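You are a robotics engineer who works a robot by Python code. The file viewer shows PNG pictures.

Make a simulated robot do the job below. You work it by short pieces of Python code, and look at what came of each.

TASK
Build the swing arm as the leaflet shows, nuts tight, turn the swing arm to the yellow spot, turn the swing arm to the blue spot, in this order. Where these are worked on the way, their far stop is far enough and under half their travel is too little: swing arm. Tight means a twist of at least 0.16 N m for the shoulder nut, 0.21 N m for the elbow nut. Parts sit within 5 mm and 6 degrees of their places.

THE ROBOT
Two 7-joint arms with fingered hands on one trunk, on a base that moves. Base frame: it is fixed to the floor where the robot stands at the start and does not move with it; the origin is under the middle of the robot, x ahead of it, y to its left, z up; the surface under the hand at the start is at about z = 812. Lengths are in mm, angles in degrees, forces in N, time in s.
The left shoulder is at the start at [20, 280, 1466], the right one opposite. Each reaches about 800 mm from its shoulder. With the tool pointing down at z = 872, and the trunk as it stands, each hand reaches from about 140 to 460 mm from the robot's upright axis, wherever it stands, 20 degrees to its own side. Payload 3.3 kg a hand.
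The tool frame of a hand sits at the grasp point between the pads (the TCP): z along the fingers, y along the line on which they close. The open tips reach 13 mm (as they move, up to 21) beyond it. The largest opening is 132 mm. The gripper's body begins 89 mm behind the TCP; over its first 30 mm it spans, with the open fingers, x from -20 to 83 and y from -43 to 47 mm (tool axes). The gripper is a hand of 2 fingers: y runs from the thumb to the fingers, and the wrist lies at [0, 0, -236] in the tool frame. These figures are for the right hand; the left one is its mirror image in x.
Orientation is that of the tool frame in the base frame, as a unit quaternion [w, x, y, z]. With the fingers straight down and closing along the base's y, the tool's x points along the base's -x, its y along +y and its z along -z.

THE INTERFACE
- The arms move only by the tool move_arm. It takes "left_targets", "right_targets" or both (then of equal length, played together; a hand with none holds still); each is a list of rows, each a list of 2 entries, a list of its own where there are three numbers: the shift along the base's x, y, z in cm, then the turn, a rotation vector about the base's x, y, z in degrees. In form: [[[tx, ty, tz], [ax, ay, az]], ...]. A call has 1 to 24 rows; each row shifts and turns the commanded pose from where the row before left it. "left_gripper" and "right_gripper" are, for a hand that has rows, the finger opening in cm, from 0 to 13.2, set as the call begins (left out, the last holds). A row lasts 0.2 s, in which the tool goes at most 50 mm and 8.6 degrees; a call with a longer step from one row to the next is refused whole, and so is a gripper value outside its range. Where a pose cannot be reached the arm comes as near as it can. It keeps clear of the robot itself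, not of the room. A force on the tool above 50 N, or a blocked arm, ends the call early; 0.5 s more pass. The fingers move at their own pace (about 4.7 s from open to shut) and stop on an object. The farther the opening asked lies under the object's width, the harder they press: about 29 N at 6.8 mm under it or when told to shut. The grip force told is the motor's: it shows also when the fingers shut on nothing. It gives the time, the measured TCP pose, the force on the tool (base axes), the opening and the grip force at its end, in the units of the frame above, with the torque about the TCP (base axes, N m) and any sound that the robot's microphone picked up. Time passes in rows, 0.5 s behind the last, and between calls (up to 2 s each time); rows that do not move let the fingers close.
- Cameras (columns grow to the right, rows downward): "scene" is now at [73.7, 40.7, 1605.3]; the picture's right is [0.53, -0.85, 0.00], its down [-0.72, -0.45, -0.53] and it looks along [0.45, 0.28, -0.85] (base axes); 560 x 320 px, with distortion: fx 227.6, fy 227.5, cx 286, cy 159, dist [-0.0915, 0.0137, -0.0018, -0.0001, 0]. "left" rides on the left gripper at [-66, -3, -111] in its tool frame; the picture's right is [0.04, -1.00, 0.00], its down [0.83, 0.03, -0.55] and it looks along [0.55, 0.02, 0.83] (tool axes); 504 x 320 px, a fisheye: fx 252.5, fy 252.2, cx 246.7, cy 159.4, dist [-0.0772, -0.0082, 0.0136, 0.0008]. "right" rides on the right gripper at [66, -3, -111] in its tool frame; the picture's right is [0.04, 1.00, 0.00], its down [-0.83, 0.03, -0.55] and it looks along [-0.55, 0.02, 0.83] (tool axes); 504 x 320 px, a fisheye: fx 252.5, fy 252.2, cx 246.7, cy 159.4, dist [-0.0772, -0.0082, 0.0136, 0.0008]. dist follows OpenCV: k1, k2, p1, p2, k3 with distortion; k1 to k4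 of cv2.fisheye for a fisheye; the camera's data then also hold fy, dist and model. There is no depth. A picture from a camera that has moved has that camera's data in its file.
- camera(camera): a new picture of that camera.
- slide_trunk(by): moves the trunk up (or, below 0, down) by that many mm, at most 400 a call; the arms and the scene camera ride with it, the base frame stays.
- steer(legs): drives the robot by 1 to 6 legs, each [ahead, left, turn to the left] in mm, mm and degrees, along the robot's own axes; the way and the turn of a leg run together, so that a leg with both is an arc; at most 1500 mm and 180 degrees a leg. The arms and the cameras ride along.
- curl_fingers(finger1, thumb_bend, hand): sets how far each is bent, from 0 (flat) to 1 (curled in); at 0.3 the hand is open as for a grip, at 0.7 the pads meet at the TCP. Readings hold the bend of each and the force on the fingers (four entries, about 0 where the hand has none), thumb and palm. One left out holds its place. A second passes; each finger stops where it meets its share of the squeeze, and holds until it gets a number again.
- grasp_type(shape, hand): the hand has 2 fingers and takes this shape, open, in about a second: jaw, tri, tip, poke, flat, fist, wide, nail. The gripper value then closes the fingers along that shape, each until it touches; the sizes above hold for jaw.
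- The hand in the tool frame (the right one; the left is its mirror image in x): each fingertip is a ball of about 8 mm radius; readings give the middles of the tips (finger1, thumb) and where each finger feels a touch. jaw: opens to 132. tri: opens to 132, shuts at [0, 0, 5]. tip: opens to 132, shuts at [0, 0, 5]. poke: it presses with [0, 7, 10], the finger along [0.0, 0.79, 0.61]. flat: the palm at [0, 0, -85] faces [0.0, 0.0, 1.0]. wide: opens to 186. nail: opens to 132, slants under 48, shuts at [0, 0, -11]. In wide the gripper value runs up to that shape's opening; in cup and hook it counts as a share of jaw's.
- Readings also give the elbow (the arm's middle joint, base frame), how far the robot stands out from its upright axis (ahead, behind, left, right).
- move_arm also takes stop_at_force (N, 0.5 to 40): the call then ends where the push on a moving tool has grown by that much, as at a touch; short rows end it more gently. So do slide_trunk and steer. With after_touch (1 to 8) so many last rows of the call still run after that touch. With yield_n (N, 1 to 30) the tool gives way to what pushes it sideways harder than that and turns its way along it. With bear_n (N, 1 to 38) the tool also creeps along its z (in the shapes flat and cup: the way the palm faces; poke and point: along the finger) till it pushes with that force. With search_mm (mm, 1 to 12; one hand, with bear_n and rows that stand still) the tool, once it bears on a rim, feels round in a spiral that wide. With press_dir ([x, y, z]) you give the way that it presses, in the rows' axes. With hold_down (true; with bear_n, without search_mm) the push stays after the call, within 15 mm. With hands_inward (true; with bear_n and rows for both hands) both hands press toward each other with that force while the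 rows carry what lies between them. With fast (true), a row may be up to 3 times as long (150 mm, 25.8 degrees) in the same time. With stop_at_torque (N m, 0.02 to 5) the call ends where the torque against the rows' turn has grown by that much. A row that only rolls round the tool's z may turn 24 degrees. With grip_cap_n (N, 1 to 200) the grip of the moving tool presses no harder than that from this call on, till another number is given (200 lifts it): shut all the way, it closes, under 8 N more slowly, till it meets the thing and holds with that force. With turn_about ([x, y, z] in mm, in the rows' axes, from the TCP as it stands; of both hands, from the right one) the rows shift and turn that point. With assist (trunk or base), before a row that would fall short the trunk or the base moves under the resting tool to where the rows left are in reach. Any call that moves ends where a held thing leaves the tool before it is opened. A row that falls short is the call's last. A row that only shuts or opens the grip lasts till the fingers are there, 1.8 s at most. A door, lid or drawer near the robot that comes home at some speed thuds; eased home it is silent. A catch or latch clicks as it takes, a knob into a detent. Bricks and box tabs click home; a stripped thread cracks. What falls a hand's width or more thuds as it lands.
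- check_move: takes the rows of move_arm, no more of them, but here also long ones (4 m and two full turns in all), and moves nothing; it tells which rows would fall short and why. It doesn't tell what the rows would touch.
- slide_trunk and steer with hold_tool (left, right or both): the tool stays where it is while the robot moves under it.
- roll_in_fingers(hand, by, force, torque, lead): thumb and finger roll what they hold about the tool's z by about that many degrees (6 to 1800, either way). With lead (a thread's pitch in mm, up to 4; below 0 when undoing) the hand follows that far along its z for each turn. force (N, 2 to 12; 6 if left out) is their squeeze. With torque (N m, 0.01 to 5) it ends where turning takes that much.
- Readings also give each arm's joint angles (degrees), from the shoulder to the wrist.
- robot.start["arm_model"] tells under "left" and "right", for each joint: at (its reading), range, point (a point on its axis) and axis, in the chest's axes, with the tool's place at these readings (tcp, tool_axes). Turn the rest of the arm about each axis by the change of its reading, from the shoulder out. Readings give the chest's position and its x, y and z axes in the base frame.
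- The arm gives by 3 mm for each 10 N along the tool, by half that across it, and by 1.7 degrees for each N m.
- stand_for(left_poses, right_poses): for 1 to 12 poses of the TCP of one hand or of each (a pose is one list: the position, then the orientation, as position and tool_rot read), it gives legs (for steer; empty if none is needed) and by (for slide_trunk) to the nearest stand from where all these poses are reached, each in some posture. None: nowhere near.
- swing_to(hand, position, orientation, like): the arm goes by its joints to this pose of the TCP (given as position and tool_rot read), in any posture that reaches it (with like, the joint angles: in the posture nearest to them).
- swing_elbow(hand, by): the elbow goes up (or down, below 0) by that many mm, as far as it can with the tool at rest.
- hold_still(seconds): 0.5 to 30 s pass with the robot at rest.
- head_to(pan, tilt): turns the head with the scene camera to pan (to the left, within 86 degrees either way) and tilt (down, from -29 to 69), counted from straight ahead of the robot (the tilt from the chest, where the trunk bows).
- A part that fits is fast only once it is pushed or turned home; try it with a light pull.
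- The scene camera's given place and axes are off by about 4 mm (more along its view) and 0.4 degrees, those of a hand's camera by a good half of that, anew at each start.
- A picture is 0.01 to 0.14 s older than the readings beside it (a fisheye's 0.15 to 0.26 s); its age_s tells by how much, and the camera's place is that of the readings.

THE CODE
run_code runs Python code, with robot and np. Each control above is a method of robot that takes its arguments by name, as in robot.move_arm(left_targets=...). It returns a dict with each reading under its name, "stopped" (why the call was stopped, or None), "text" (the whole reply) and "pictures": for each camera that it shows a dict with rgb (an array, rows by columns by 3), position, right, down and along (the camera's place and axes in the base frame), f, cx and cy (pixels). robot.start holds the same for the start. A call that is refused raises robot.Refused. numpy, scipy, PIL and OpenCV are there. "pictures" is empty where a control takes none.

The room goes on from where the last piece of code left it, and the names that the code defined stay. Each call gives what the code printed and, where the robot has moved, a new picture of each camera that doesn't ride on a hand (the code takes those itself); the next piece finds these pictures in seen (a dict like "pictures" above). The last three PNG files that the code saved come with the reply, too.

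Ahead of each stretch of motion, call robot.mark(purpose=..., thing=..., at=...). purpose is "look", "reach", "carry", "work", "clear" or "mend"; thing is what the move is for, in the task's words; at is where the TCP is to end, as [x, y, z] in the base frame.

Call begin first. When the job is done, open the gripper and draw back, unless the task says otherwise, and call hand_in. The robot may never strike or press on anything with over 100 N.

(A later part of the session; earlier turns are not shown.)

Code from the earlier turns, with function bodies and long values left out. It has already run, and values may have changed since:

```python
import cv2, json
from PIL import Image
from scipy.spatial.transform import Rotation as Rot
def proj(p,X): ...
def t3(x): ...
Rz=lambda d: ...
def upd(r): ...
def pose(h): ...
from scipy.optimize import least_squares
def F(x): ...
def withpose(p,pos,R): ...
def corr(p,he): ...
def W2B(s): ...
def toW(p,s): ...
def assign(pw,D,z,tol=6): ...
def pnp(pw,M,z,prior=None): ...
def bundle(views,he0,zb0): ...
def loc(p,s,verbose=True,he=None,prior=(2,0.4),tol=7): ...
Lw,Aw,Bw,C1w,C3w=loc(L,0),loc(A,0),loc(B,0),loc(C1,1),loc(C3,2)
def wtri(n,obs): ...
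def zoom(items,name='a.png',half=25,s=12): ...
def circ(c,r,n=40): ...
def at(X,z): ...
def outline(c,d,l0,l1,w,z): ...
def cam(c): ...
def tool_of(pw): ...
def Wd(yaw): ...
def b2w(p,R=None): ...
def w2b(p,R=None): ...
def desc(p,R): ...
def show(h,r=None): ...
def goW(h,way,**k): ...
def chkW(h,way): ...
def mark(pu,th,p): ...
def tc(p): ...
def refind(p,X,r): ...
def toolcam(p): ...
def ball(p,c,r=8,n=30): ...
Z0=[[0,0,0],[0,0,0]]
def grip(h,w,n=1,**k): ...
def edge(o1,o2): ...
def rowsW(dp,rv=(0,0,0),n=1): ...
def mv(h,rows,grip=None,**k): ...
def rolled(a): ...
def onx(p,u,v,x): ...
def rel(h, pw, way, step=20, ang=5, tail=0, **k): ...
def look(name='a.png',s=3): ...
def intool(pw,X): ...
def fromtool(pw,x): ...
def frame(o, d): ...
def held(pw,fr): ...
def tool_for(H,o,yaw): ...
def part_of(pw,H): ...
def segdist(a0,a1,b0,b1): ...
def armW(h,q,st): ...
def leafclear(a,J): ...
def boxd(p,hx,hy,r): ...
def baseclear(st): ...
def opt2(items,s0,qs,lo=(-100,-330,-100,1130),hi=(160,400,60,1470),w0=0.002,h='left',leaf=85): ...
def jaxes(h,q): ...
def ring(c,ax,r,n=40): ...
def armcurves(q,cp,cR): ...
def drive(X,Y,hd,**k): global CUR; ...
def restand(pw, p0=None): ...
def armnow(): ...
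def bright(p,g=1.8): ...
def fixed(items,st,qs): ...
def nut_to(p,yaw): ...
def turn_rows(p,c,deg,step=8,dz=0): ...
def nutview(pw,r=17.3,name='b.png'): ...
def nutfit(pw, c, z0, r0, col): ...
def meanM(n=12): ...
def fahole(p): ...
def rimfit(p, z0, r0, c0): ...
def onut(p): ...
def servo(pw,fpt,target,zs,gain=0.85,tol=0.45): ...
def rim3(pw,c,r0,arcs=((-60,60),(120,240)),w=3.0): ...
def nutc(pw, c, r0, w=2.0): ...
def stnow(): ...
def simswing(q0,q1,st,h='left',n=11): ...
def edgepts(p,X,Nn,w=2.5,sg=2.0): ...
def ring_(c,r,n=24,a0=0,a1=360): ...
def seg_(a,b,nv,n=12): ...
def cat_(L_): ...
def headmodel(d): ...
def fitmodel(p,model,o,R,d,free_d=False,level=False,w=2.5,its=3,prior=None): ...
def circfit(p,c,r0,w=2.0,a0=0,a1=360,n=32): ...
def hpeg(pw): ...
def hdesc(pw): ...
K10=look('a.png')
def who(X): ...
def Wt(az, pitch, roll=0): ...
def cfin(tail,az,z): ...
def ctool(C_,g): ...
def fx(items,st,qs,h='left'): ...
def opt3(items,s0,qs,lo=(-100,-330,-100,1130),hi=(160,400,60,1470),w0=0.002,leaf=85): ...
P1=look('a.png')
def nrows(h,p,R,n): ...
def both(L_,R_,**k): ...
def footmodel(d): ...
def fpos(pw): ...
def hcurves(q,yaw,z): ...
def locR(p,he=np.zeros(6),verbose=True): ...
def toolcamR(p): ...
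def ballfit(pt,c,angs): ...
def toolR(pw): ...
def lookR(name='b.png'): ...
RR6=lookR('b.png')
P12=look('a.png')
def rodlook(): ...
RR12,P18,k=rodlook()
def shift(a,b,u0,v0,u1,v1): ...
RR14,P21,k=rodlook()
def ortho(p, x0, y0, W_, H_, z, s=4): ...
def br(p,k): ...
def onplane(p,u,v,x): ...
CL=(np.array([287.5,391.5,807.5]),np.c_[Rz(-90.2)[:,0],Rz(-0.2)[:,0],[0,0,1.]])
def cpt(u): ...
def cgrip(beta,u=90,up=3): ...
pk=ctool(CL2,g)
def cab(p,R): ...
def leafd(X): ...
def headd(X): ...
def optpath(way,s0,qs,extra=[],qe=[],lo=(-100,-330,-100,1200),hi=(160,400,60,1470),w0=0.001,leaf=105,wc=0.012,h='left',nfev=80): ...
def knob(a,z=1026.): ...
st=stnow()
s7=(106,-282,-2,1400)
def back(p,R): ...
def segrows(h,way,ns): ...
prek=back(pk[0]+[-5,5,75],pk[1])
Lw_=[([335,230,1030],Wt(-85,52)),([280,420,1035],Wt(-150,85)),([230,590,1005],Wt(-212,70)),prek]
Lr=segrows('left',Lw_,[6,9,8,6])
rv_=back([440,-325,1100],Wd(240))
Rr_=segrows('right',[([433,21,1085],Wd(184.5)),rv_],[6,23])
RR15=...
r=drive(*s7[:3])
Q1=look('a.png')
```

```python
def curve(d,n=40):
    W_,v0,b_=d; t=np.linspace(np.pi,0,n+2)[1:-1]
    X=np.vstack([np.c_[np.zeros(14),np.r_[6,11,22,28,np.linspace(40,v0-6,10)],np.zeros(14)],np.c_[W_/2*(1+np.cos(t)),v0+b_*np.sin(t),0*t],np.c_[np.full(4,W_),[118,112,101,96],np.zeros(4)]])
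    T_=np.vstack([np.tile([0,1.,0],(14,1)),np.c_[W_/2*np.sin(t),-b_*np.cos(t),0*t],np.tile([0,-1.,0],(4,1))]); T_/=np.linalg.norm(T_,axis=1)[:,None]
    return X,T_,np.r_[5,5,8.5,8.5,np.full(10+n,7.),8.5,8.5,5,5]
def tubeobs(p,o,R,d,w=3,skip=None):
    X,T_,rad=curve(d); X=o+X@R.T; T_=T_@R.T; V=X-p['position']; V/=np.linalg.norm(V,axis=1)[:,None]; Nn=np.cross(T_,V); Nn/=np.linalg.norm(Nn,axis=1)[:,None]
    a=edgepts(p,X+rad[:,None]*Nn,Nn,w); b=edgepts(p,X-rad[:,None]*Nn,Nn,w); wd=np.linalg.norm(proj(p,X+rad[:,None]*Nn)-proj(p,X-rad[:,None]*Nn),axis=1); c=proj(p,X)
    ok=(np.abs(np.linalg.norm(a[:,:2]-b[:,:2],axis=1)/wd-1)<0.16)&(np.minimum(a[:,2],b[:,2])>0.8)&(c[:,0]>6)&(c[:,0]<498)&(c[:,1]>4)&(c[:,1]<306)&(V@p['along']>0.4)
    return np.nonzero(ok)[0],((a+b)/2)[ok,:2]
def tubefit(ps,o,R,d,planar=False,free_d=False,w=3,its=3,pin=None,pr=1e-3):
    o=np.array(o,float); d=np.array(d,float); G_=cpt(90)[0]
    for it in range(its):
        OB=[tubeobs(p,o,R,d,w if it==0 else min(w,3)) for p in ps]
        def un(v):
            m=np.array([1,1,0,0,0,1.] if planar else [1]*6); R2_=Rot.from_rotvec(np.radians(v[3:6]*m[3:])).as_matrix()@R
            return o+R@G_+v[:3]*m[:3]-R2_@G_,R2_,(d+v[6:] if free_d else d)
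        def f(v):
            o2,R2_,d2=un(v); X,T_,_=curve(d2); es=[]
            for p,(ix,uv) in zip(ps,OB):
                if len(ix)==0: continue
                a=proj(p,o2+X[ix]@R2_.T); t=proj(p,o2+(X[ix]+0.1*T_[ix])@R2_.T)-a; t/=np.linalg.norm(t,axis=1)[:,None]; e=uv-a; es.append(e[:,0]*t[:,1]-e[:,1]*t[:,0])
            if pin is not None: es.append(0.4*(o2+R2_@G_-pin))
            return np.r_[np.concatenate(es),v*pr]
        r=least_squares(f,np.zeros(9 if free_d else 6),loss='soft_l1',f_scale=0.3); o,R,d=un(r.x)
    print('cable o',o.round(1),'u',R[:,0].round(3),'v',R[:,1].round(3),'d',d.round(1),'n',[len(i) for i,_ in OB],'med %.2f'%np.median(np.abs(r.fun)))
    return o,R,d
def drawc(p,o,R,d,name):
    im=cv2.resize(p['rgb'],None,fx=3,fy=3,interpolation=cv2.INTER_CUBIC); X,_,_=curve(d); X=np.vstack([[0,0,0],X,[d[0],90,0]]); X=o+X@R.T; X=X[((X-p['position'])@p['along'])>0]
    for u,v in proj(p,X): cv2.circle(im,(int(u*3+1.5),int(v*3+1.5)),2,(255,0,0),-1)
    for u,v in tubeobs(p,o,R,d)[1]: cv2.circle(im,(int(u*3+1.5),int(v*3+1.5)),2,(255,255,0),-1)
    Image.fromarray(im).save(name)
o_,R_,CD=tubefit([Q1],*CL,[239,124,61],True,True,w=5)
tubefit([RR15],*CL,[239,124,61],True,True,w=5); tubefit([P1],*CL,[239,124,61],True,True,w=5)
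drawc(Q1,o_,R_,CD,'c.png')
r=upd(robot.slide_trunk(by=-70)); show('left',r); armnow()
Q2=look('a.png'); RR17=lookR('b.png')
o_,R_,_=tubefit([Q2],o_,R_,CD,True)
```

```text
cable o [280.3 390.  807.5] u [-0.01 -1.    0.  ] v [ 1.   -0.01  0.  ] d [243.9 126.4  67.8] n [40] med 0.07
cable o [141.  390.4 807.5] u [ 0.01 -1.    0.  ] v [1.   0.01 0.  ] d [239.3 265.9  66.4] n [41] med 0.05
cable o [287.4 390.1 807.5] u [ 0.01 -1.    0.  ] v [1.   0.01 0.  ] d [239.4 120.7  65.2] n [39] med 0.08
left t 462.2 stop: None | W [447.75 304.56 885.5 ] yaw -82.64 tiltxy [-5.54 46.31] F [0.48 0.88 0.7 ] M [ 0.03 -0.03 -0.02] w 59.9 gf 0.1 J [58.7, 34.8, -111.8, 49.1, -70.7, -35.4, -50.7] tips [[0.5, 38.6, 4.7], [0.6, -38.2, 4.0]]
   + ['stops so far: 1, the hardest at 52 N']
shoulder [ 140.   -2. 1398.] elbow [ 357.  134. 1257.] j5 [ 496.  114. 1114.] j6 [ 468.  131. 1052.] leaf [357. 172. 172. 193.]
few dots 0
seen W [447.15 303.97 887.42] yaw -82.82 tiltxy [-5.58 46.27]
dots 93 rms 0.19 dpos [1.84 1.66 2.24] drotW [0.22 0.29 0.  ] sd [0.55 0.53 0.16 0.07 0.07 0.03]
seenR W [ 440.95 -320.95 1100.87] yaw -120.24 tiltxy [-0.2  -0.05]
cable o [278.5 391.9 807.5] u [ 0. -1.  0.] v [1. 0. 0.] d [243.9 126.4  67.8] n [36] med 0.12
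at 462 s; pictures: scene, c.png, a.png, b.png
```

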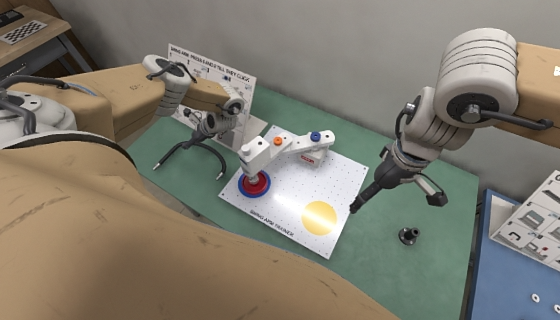

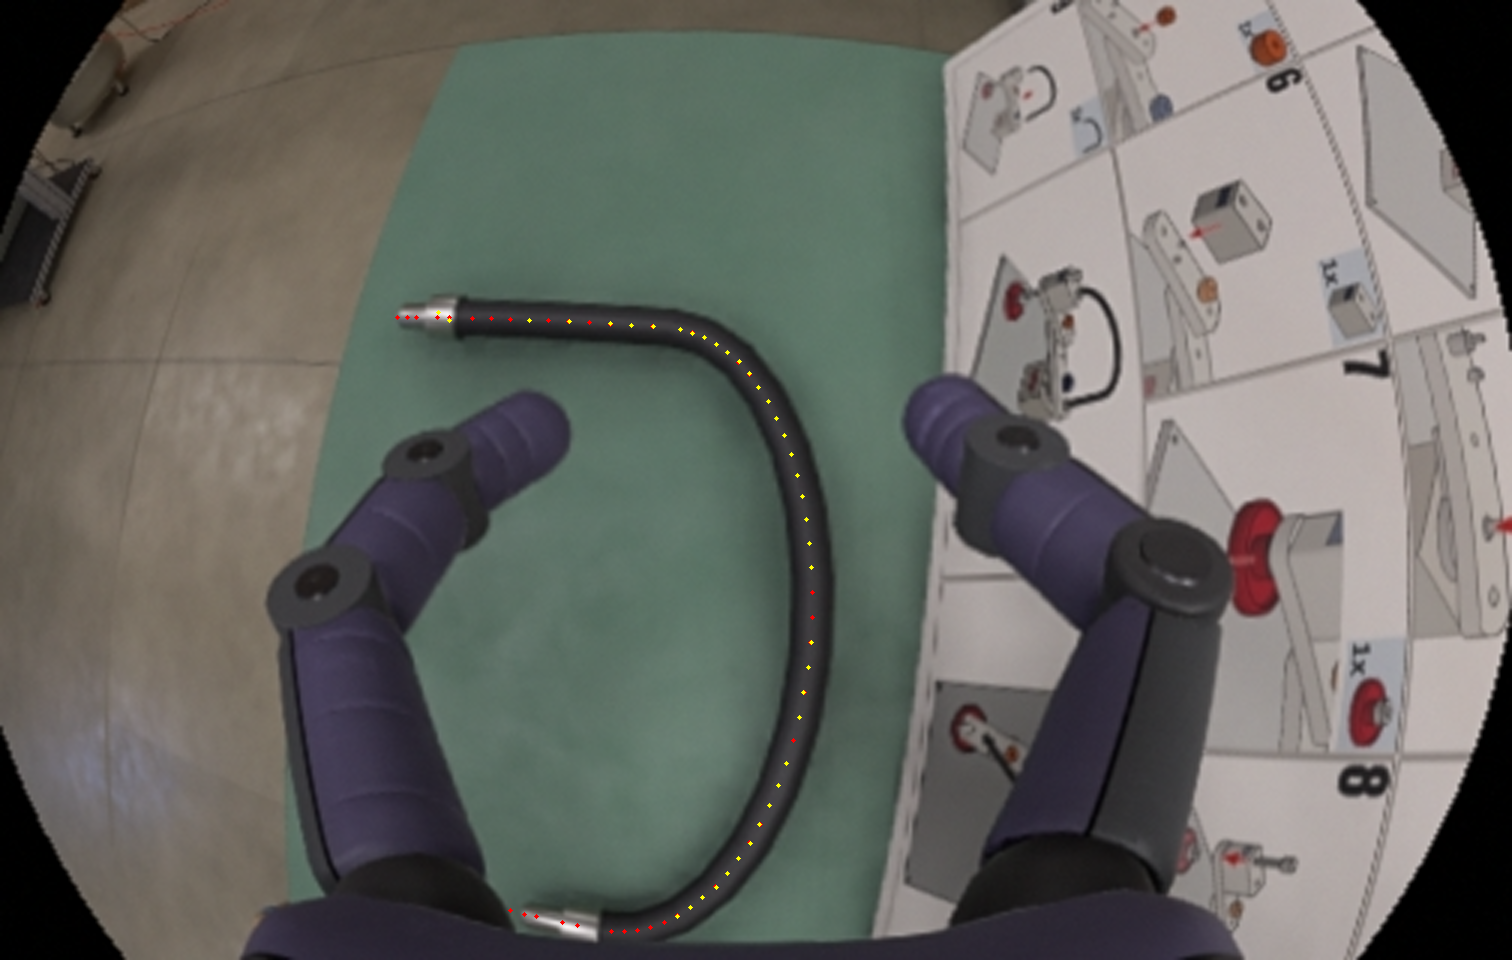

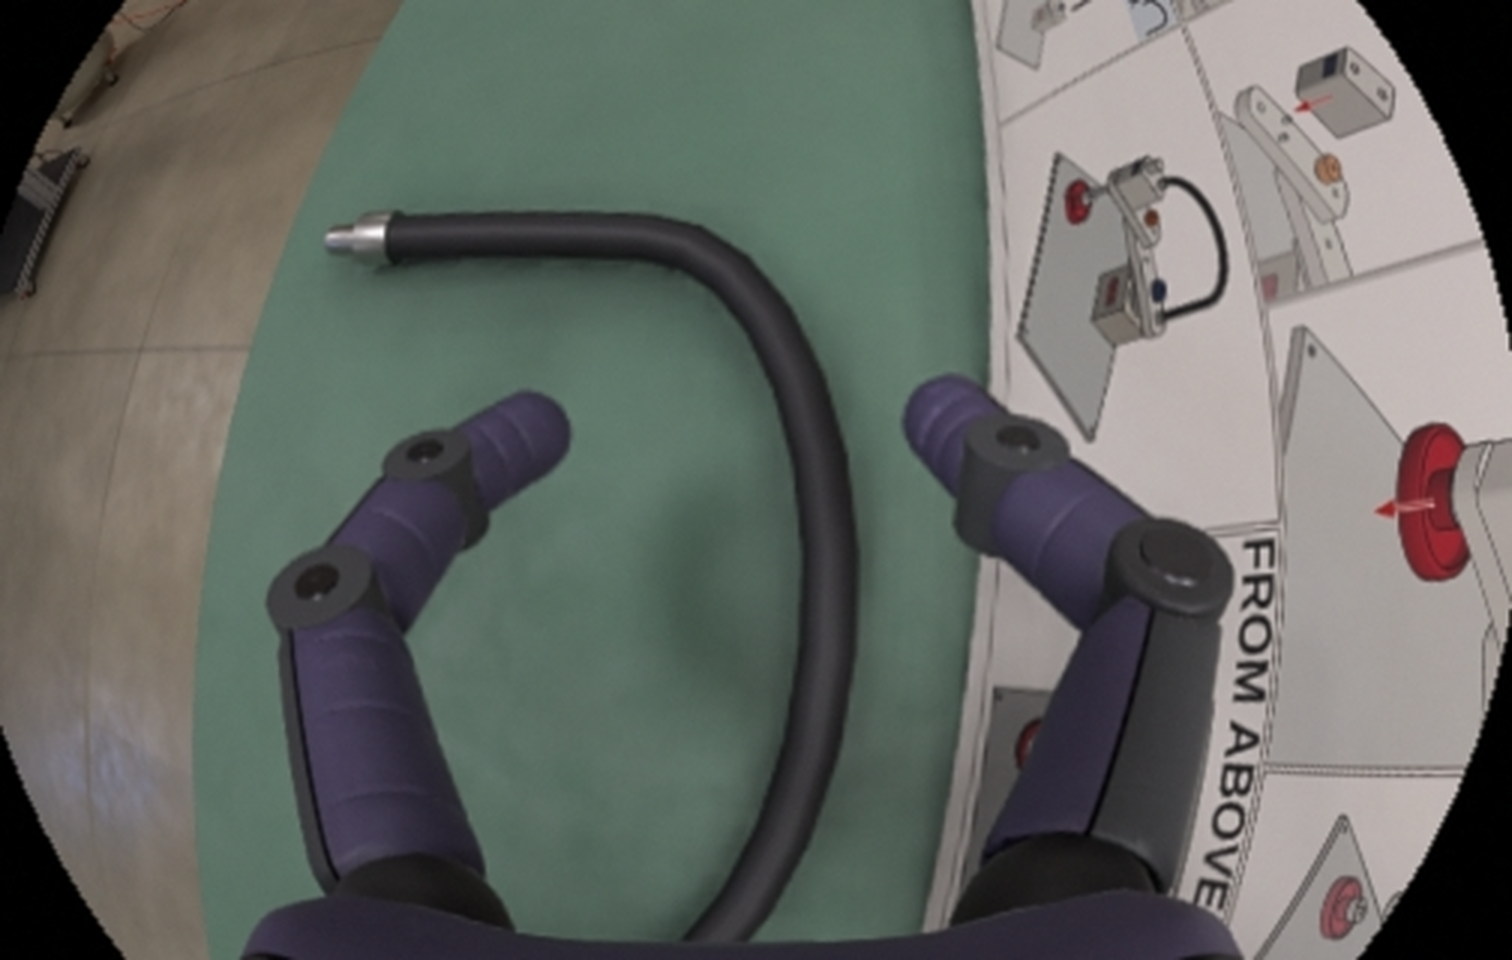

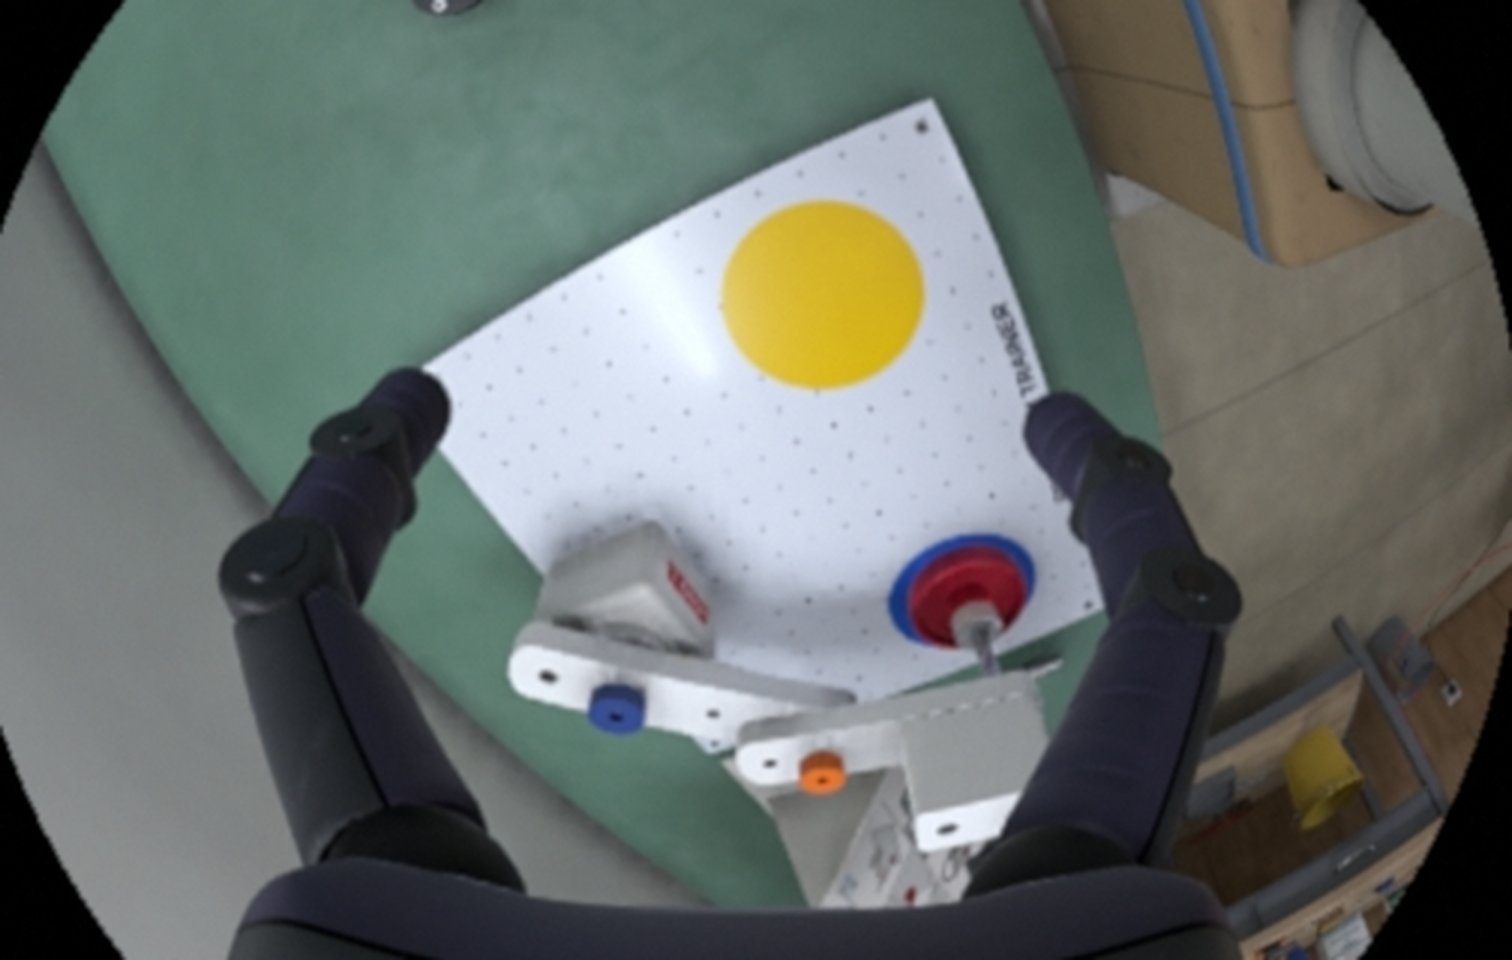

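```python
lt=wtri('long tip',[(RR12,t3(1374),t3(124)),(RR15,t3(944),t3(505)),(Lw,t3(697),t3(349)),(P1,t3(728),t3(292))])
stp=wtri('short tip',[(RR12,t3(1033),t3(124)),(RR15,t3(812),t3(213)),(P12,t3(622),t3(803)),(P1,t3(304),t3(81))])
print(np.linalg.norm(lt-stp))
o1,R1_,d1=tubefit([RR15,P1,RR6,Lw,K10],*CL,[239.4,121,65.5],False,True)
print(o1+R1_@[0,d1[1]+d1[2],0],R1_.T@(lt-o1),R1_.T@(stp-o1))
for p_ in (Q1,Q2):
    a=tubefit([p_],o1,R1_,d1,w=5); print(a[0]+a[1]@[90,d1[1]+d1[2]*0.969,0], o1+R1_@[90,d1[1]+d1[2]*0.969,0])
```

```text
long tip [286.64 391.13 811.03] [1.0, 0.8, 1.2, 1.0]
short tip [376.91 152.2  810.66] [0.6, 0.5, 0.8, 0.5]
255.41625568431172
cable o [277.3 389.6 813.6] u [ 0. -1.  0.] v [ 1.    0.   -0.03] d [236.9 131.5  64.5] n [47, 36, 46, 46, 40] med 0.10
[473.16 390.29 807.43] [-1.47  9.44 -2.24] [237.77  98.88  -0.56]
cable o [285.5 385.4 822.8] u [-0.06 -0.98 -0.2 ] v [ 0.99 -0.09  0.14] d [236.9 131.5  64.5] n [46] med 0.11
[471.83 280.86 830.88] [471.47 300.29 807.78]
cable o [268.2 391.6 802.3] u [ 0.06 -0.97  0.21] v [ 1.    0.06 -0.04] d [236.9 131.5  64.5] n [30] med 0.15
[467.29 314.53 814.31] [471.47 300.29 807.78]
at 462 s; pictures: none, as the robot has not moved
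```

```python
CD=np.array([237.8,122,64.5]); ap=o1+R1_@[118.5,d1[1]+d1[2],0]
Pm=np.array([[0,0,0],[237.8,90,0],[118.9,186.5,0.]]); Pw=np.array([lt,stp,ap]); Rk=Rot.align_vectors(Pw-Pw.mean(0),Pm-Pm.mean(0))[0].as_matrix(); CL=(Pw.mean(0)-Rk@Pm.mean(0),Rk); print(CL,CL[0]+Pm@Rk.T-Pw)
def cpt(u):
    a_=CD[0]/2; s=(u-a_)/a_; return np.array([u,CD[1]+CD[2]*np.sqrt(1-s*s),0.]),np.degrees(np.arctan(-(CD[2]/a_)*s/np.sqrt(1-s*s)))
def shiftfit(p,C_,tipuv):
    t=np.zeros(4)
    def un(t): R=Rz(t[3])@C_[1]; G_=cpt(90)[0]; return C_[0]+C_[1]@G_+t[:3]-R@G_,R
    for it in range(3):
        ix,uv=tubeobs(p,*un(t),CD,4 if it==0 else 3); X,T_,_=curve(CD)
        def f(t):
            o,R=un(t); a=proj(p,o+X[ix]@R.T); tt_=proj(p,o+(X[ix]+0.1*T_[ix])@R.T)-a; tt_/=np.linalg.norm(tt_,axis=1)[:,None]; e=uv-a
            return np.r_[e[:,0]*tt_[:,1]-e[:,1]*tt_[:,0],3*(proj(p,o)[0]-tipuv)]
        r=least_squares(f,t,loss='soft_l1',f_scale=0.5); t=r.x
    print('shift',t.round(2),len(ix),np.median(np.abs(r.fun)).round(2)); return un(t)
shiftfit(Q1,CL,[t3(398),t3(316)]); C2=shiftfit(Q2,CL,[t3(324),t3(239)])
g=cgrip(47,90,3); pk=ctool(C2,g); print(pk[0],desc(*pk))
chkW('left',[(pk[0]+[-19,-3,0],pk[1])])
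```

```text
(array([286.9 , 390.62, 811.03]), array([[-0.  ,  1.  ,  0.02],
       [-1.  , -0.  ,  0.01],
       [ 0.01, -0.02,  1.  ]])) [[ 0.26 -0.51 -0.  ]
 [-0.04  0.61 -0.  ]
 [-0.21 -0.1   0.01]]
shift [-0.11 -3.07  4.3   0.28] 47 0.16
shift [-1.06 -2.89  5.86 -0.09] 39 0.26
[470.95 294.34 819.74] W [470.95 294.34 819.74] yaw -83.70 tiltxy [-6.43 46.09]
every row is in reach
left fingertips at the last pose, as now bent (base frame): [[274.0, 426.0, 818.0], [340.0, 464.0, 817.0]]
at 462 s; pictures: scene
```

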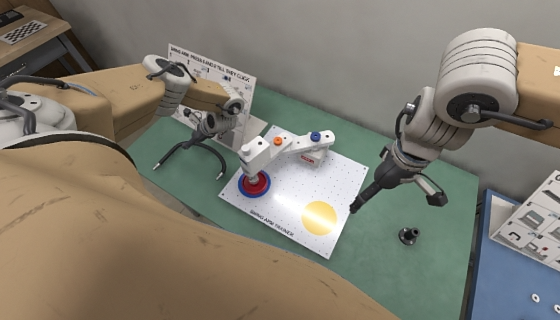

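```python
Rc=Wt(97.4,43); tg=pk[0]+19*Rc[:,1]; print(tg)
mark('reach','cable',tg)
r=rel('left',Q2,[(tg+[0,0,20],Rc)],step=12,tail=2); armnow()
Q3=look('a.png'); RR18=lookR('b.png'); print(proj(Q3,C2[0])*3+1.5)
zoom([(Q3,*proj(Q3,C2[0])[0],[circ(C2[0],0.5)])],'c.png',20,12)
```

```text
[452.11 291.89 819.74]
left t 464.5 stop: None | W [454.97 292.31 838.8 ] yaw -82.31 tiltxy [-5.43 46.42] F [-0.62 -0.18 -1.  ] M [-0.   -0.03  0.03] w 59.9 gf 0.0 J [49.8, 20.4, -112.2, 19.5, -59.6, -27.6, -63.4] tips [[0.5, 38.6, 4.7], [0.6, -38.2, 4.0]]
   + ['left_mean force: [-0.01, 0.15, -0.09]', 'right_mean force: [0.1, -0.06, 0.04]', "left joints allow a turn about the tool's z of: [130.0, -360.0]", 'stops so far: 1, the hardest at 52 N']
shoulder [ 140.   -3. 1398.] elbow [ 351.   66. 1207.] j5 [ 492.   94. 1069.] j6 [ 475.  118. 1005.] leaf [347. 173. 173. 196.]
few dots 0
seen W [454.44 291.09 839.51] yaw -82.48 tiltxy [-5.47 46.29]
dots 100 rms 0.18 dpos [0.63 2.1  2.79] drotW [ 0.04  0.1  -0.  ] sd [0.49 0.51 0.15 0.06 0.06 0.03]
seenR W [ 440.26 -320.69 1100.9 ] yaw -120.23 tiltxy [ 0.   -0.28]
[[262.16 142.38]]
at 465 s; pictures: scene, a.png, b.png, c.png
```

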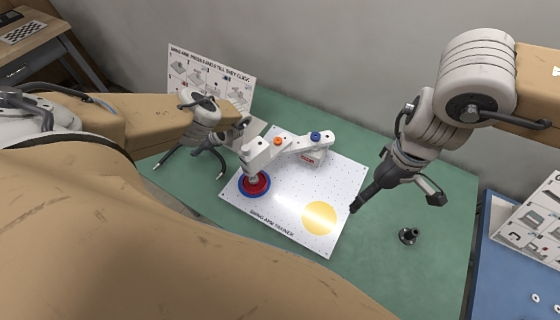

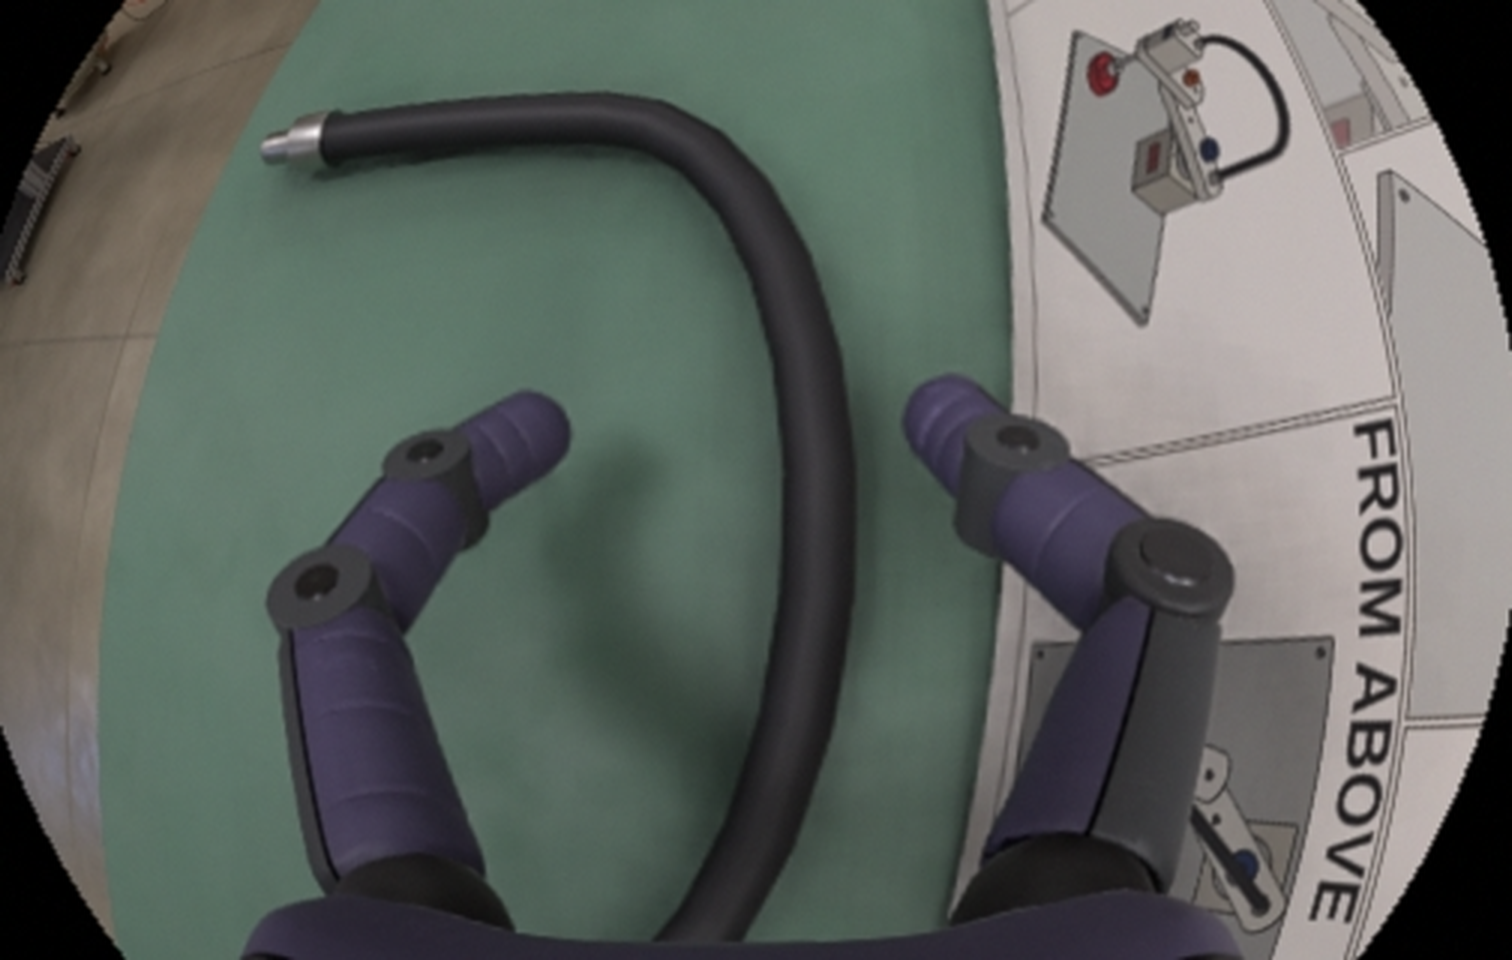

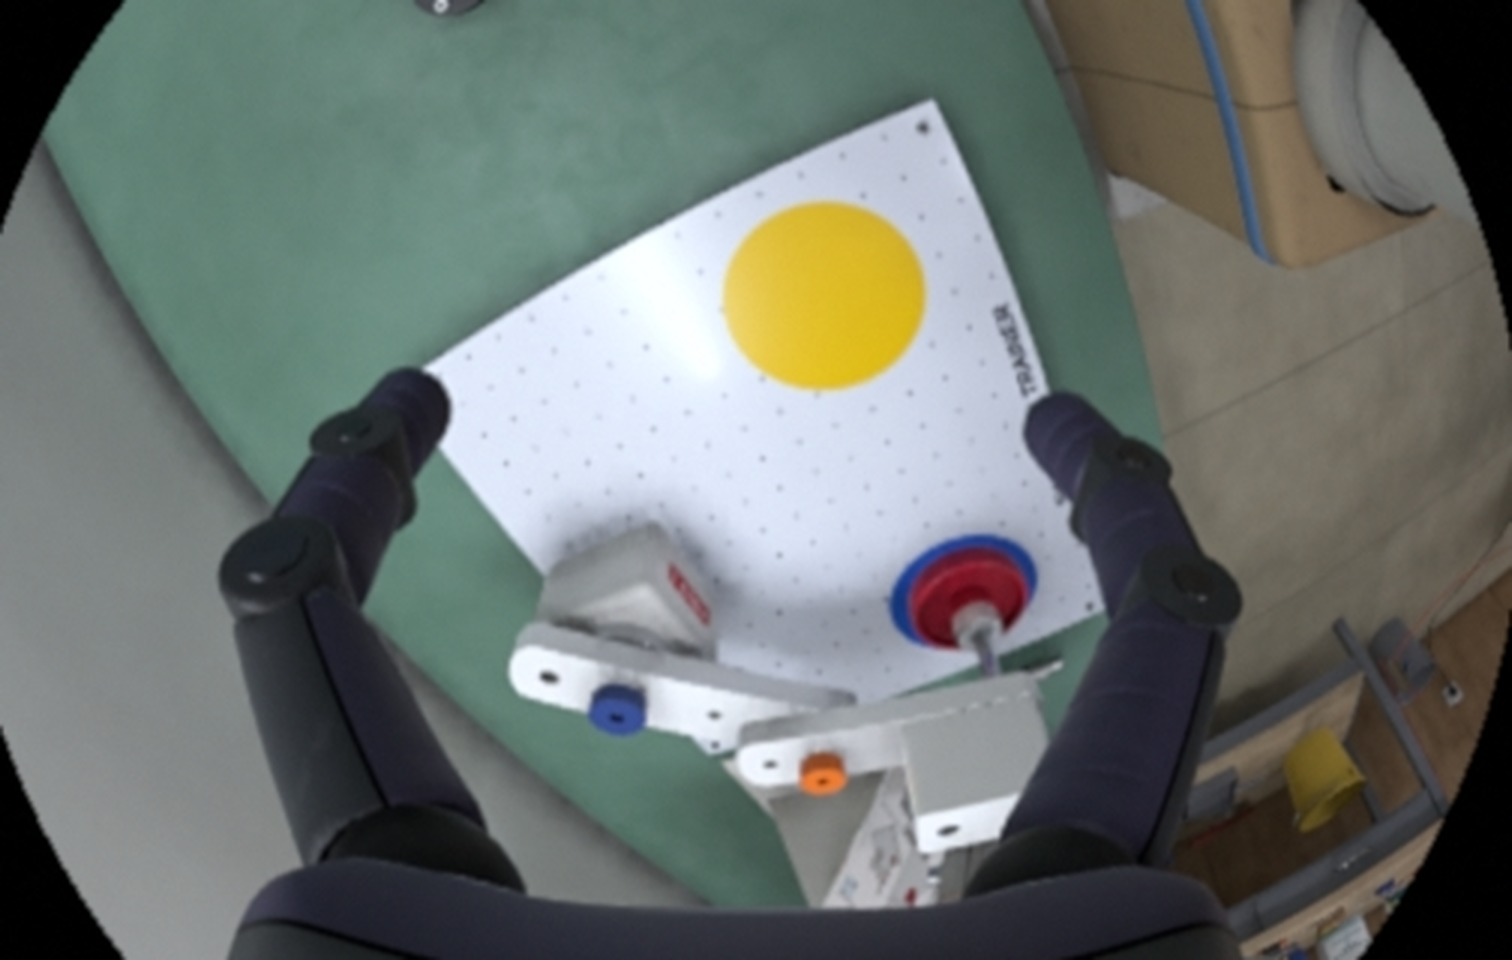

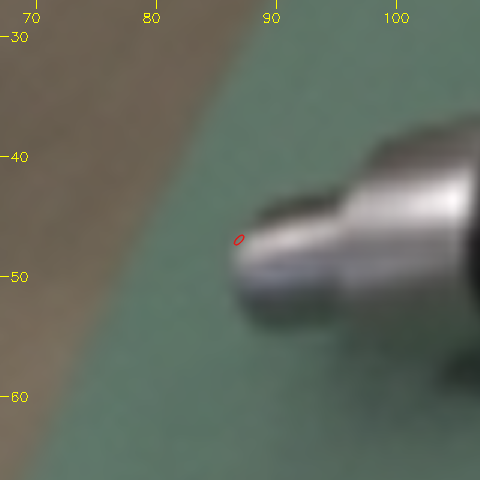

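```python
C3=shiftfit(Q3,C2,[87.3,50.2]); pk=ctool(C3,g); tg=pk[0]+19.5*Rc[:,1]; p0,_=tool_of(Q3); print(tg-p0)
r=mv('left',rowsW((tg-p0)*[1,1,0]))
r=upd(robot.slide_trunk(by=-24,stop_at_force=2.5)); show('left',r); armnow()
Q4=look('a.png'); RR18=lookR('b.png')
zoom([(Q4,*proj(Q4,C3[0])[0],[circ(C3[0],0.5)])],'c.png',20,12)
```

```text
shift [ 0.06  1.84 -4.21  0.88] 38 0.25
[ -2.72   2.58 -23.98]
left t 465.0 stop: None | W [452.92 294.15 837.9 ] yaw -82.16 tiltxy [-5.57 46.33] F [-0.12  0.48  1.  ] M [ 0.03 -0.   -0.03] w 59.9 gf 0.0 J [49.7, 21.0, -112.4, 20.6, -59.5, -27.7, -62.8] tips [[0.5, 38.6, 4.7], [0.6, -38.2, 4.0]]
   + ["left joints allow a turn about the tool's z of: [130.0, -360.0]", 'stops so far: 1, the hardest at 52 N']
left t 467.1 stop: None | W [450.56 293.18 815.3 ] yaw -82.16 tiltxy [-5.57 46.33] F [-0.29 -0.42  0.4 ] M [ 0.01 -0.01  0.01] w 59.9 gf 0.0 J [48.4, 25.3, -99.7, 25.8, -58.9, -38.9, -68.8] tips [[0.5, 38.6, 4.7], [0.6, -38.2, 4.0]]
   + ['stops so far: 1, the hardest at 52 N']
shoulder [ 140.   -4. 1374.] elbow [ 346.   87. 1187.] j5 [ 488.  108. 1048.] j6 [471. 118. 980.] leaf [340. 176. 176. 209.]
few dots 0
seen W [451.48 292.97 816.21] yaw -82.42 tiltxy [-5.59 46.26]
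dots 93 rms 0.17 dpos [-0.45  0.23  0.16] drotW [ 0.11  0.11 -0.01] sd [0.47 0.5  0.14 0.06 0.06 0.03]
seenR W [ 439.81 -321.48 1077.15] yaw -120.24 tiltxy [ 0.01 -0.21]
at 467 s; pictures: scene, a.png, b.png, c.png
```

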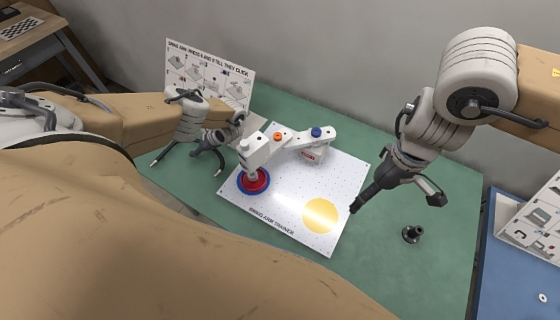

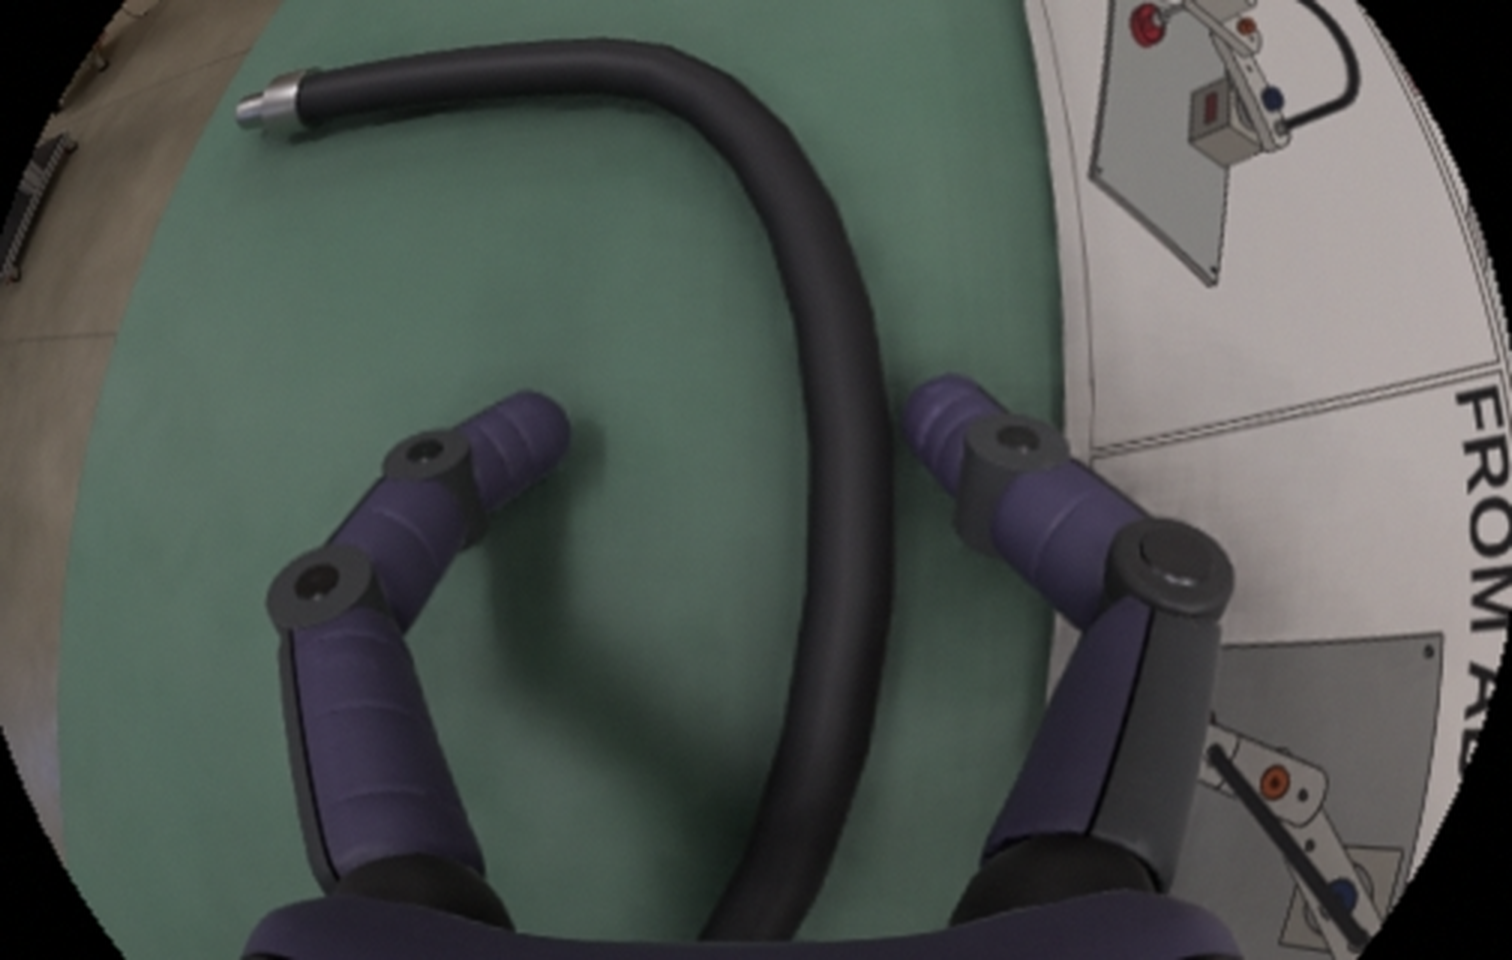

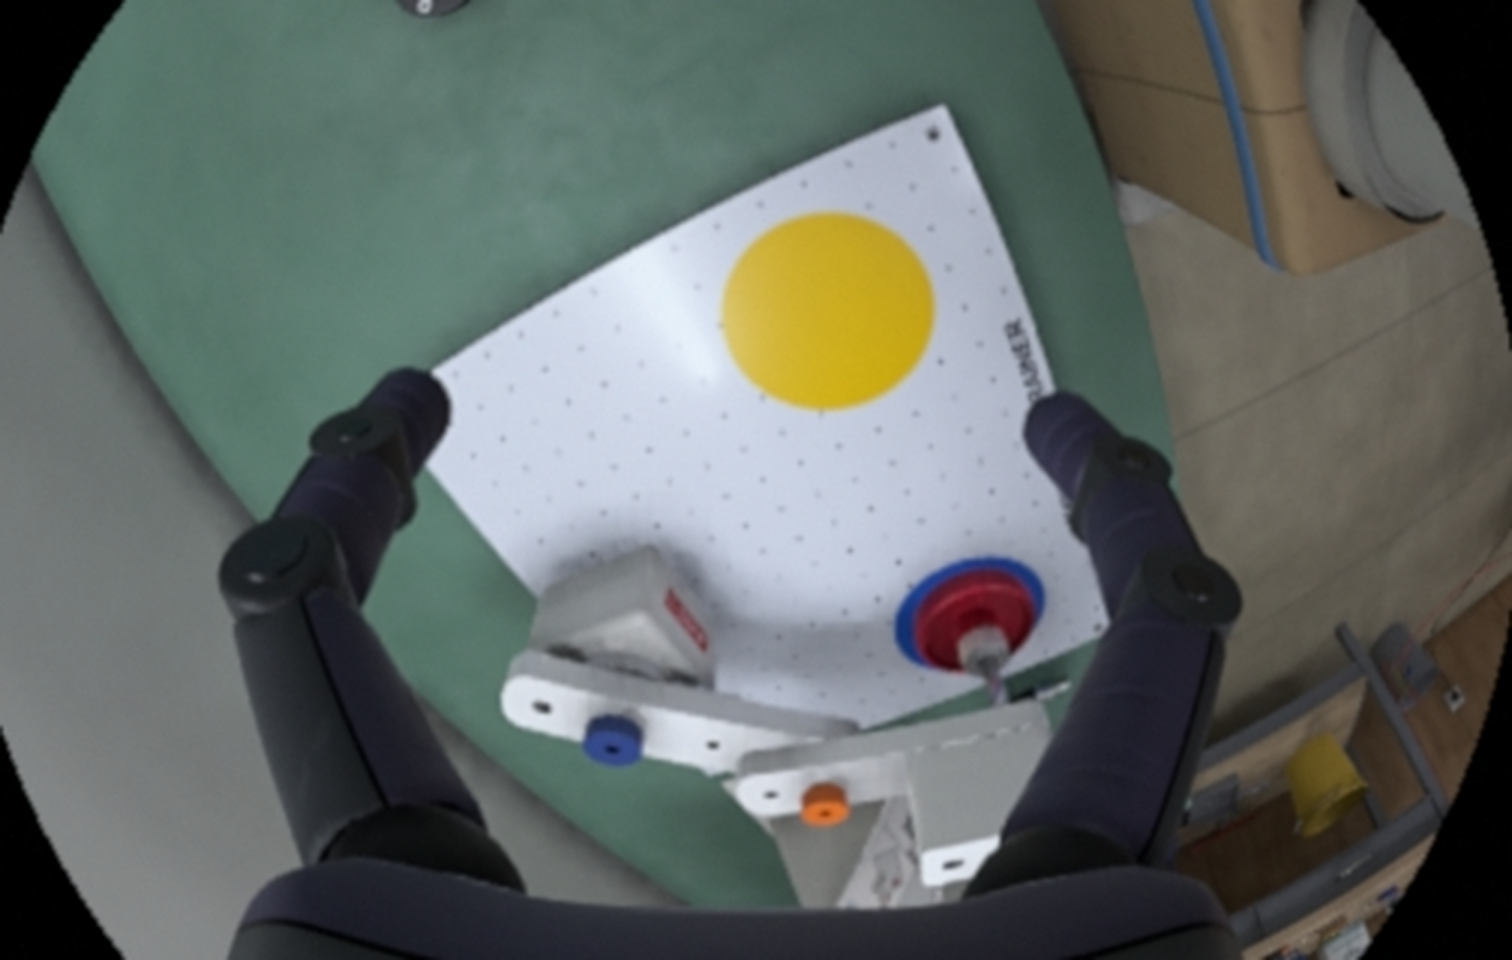

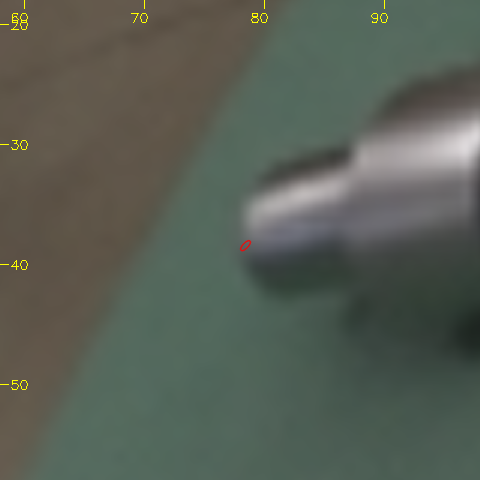

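```python
C4=shiftfit(Q4,C3,[78.9,38.1]); print('hose in tool',intool(Q4,C4[0]+C4[1]@cpt(90)[0]),'tips z over hose',fromtool(Q4,[0,0,4.4])[2]-(C4[0]+C4[1]@cpt(90)[0])[2])
r=mv('left',rowsW([0,0,-6],n=10)+[Z0],stop_at_force=2.0)
Q5=look('a.png')
zoom([(Q5,80,35)],'c.png',20,12)
```

```text
shift [1.25 0.5  0.12 0.14] 36 0.26
hose in tool [  1.97 -20.96   7.78] tips z over hose 3.76896970609414
left t 469.0 stop: stopped in row 7 (left hand): the force on the tool changed by as much as was asked; the commanded pose now lies on the row's line, as far along as the tool got | W [450.11 293.92 813.9 ] yaw -82.16 tiltxy [-5.57 46.33] F [ 0.32 -0.02  1.5 ] M [0.   0.03 0.04] w 60.3 gf 0.1 J [48.0, 24.7, -99.6, 24.4, -58.1, -38.5, -69.7] tips [[0.5, 38.6, 4.7], [-0.4, -39.6, 4.2]]
   + ['left_touch: [[4.0, 38.9, 13.6], -]', "left joints allow a turn about the tool's z of: [130.0, -360.0]", 'stops so far: 1, the hardest at 52 N', "stopped in row 7 (left hand): the force on the tool changed by as much as was asked; the commanded pose now lies on the row's line, as far along as the tool got"]
few dots 0
seen W [450.38 292.98 814.05] yaw -82.43 tiltxy [-5.62 46.32]
at 469 s; pictures: scene, a.png, c.png
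```

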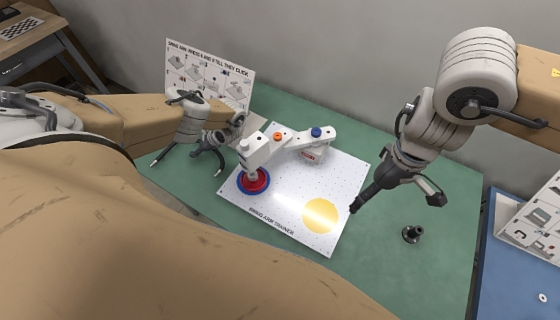

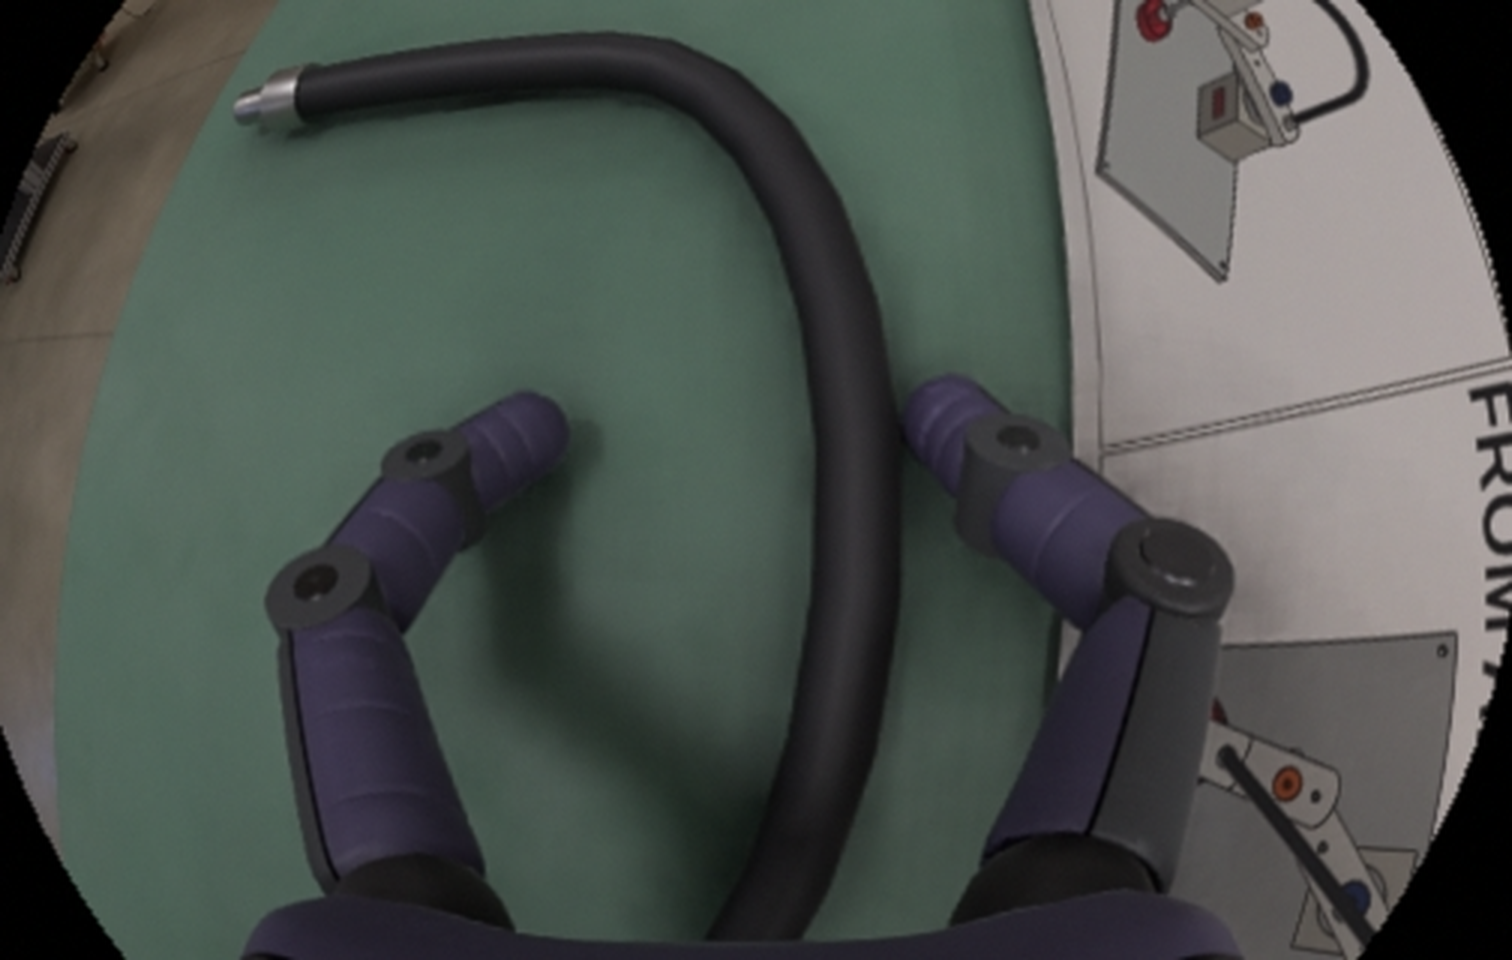

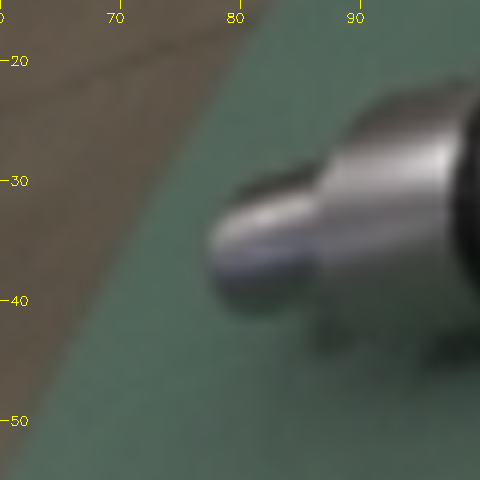

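```python
r=mv('left',[Z0]*2,grip=2.6,grip_cap_n=18)
Q6=look('a.png')
```

```text
left t 470.1 stop: stopped in row 2 (left hand): the held thing left the tool; the commanded pose is now the measured one | W [450.19 294.1  814.  ] yaw -82.37 tiltxy [-5.51 46.35] F [ 0.34 -0.47  1.6 ] M [-0.05 -0.03  0.  ] w 23.4 gf 3.6 J [48.0, 24.8, -99.6, 24.6, -58.1, -38.6, -69.5] tips [[-0.1, 13.0, 1.6], [0.1, -15.7, 2.1]]
   + ['left_mean force: [0.2, -0.13, 0.67]', 'left_touch: [[1.1, 7.1, 3.1], [0.9, -8.9, 2.7]]', 'right_mean force: [-0.32, -0.08, -0.05]', "left joints allow a turn about the tool's z of: [130.0, -360.0]", 'stops so far: 1, the hardest at 52 N', 'stopped in row 2 (left hand): the held thing left the tool; the commanded pose is now the measured one']
few dots 0
seen W [450.52 293.04 814.06] yaw -82.38 tiltxy [-5.57 46.35]
at 470 s; pictures: scene, a.png
```

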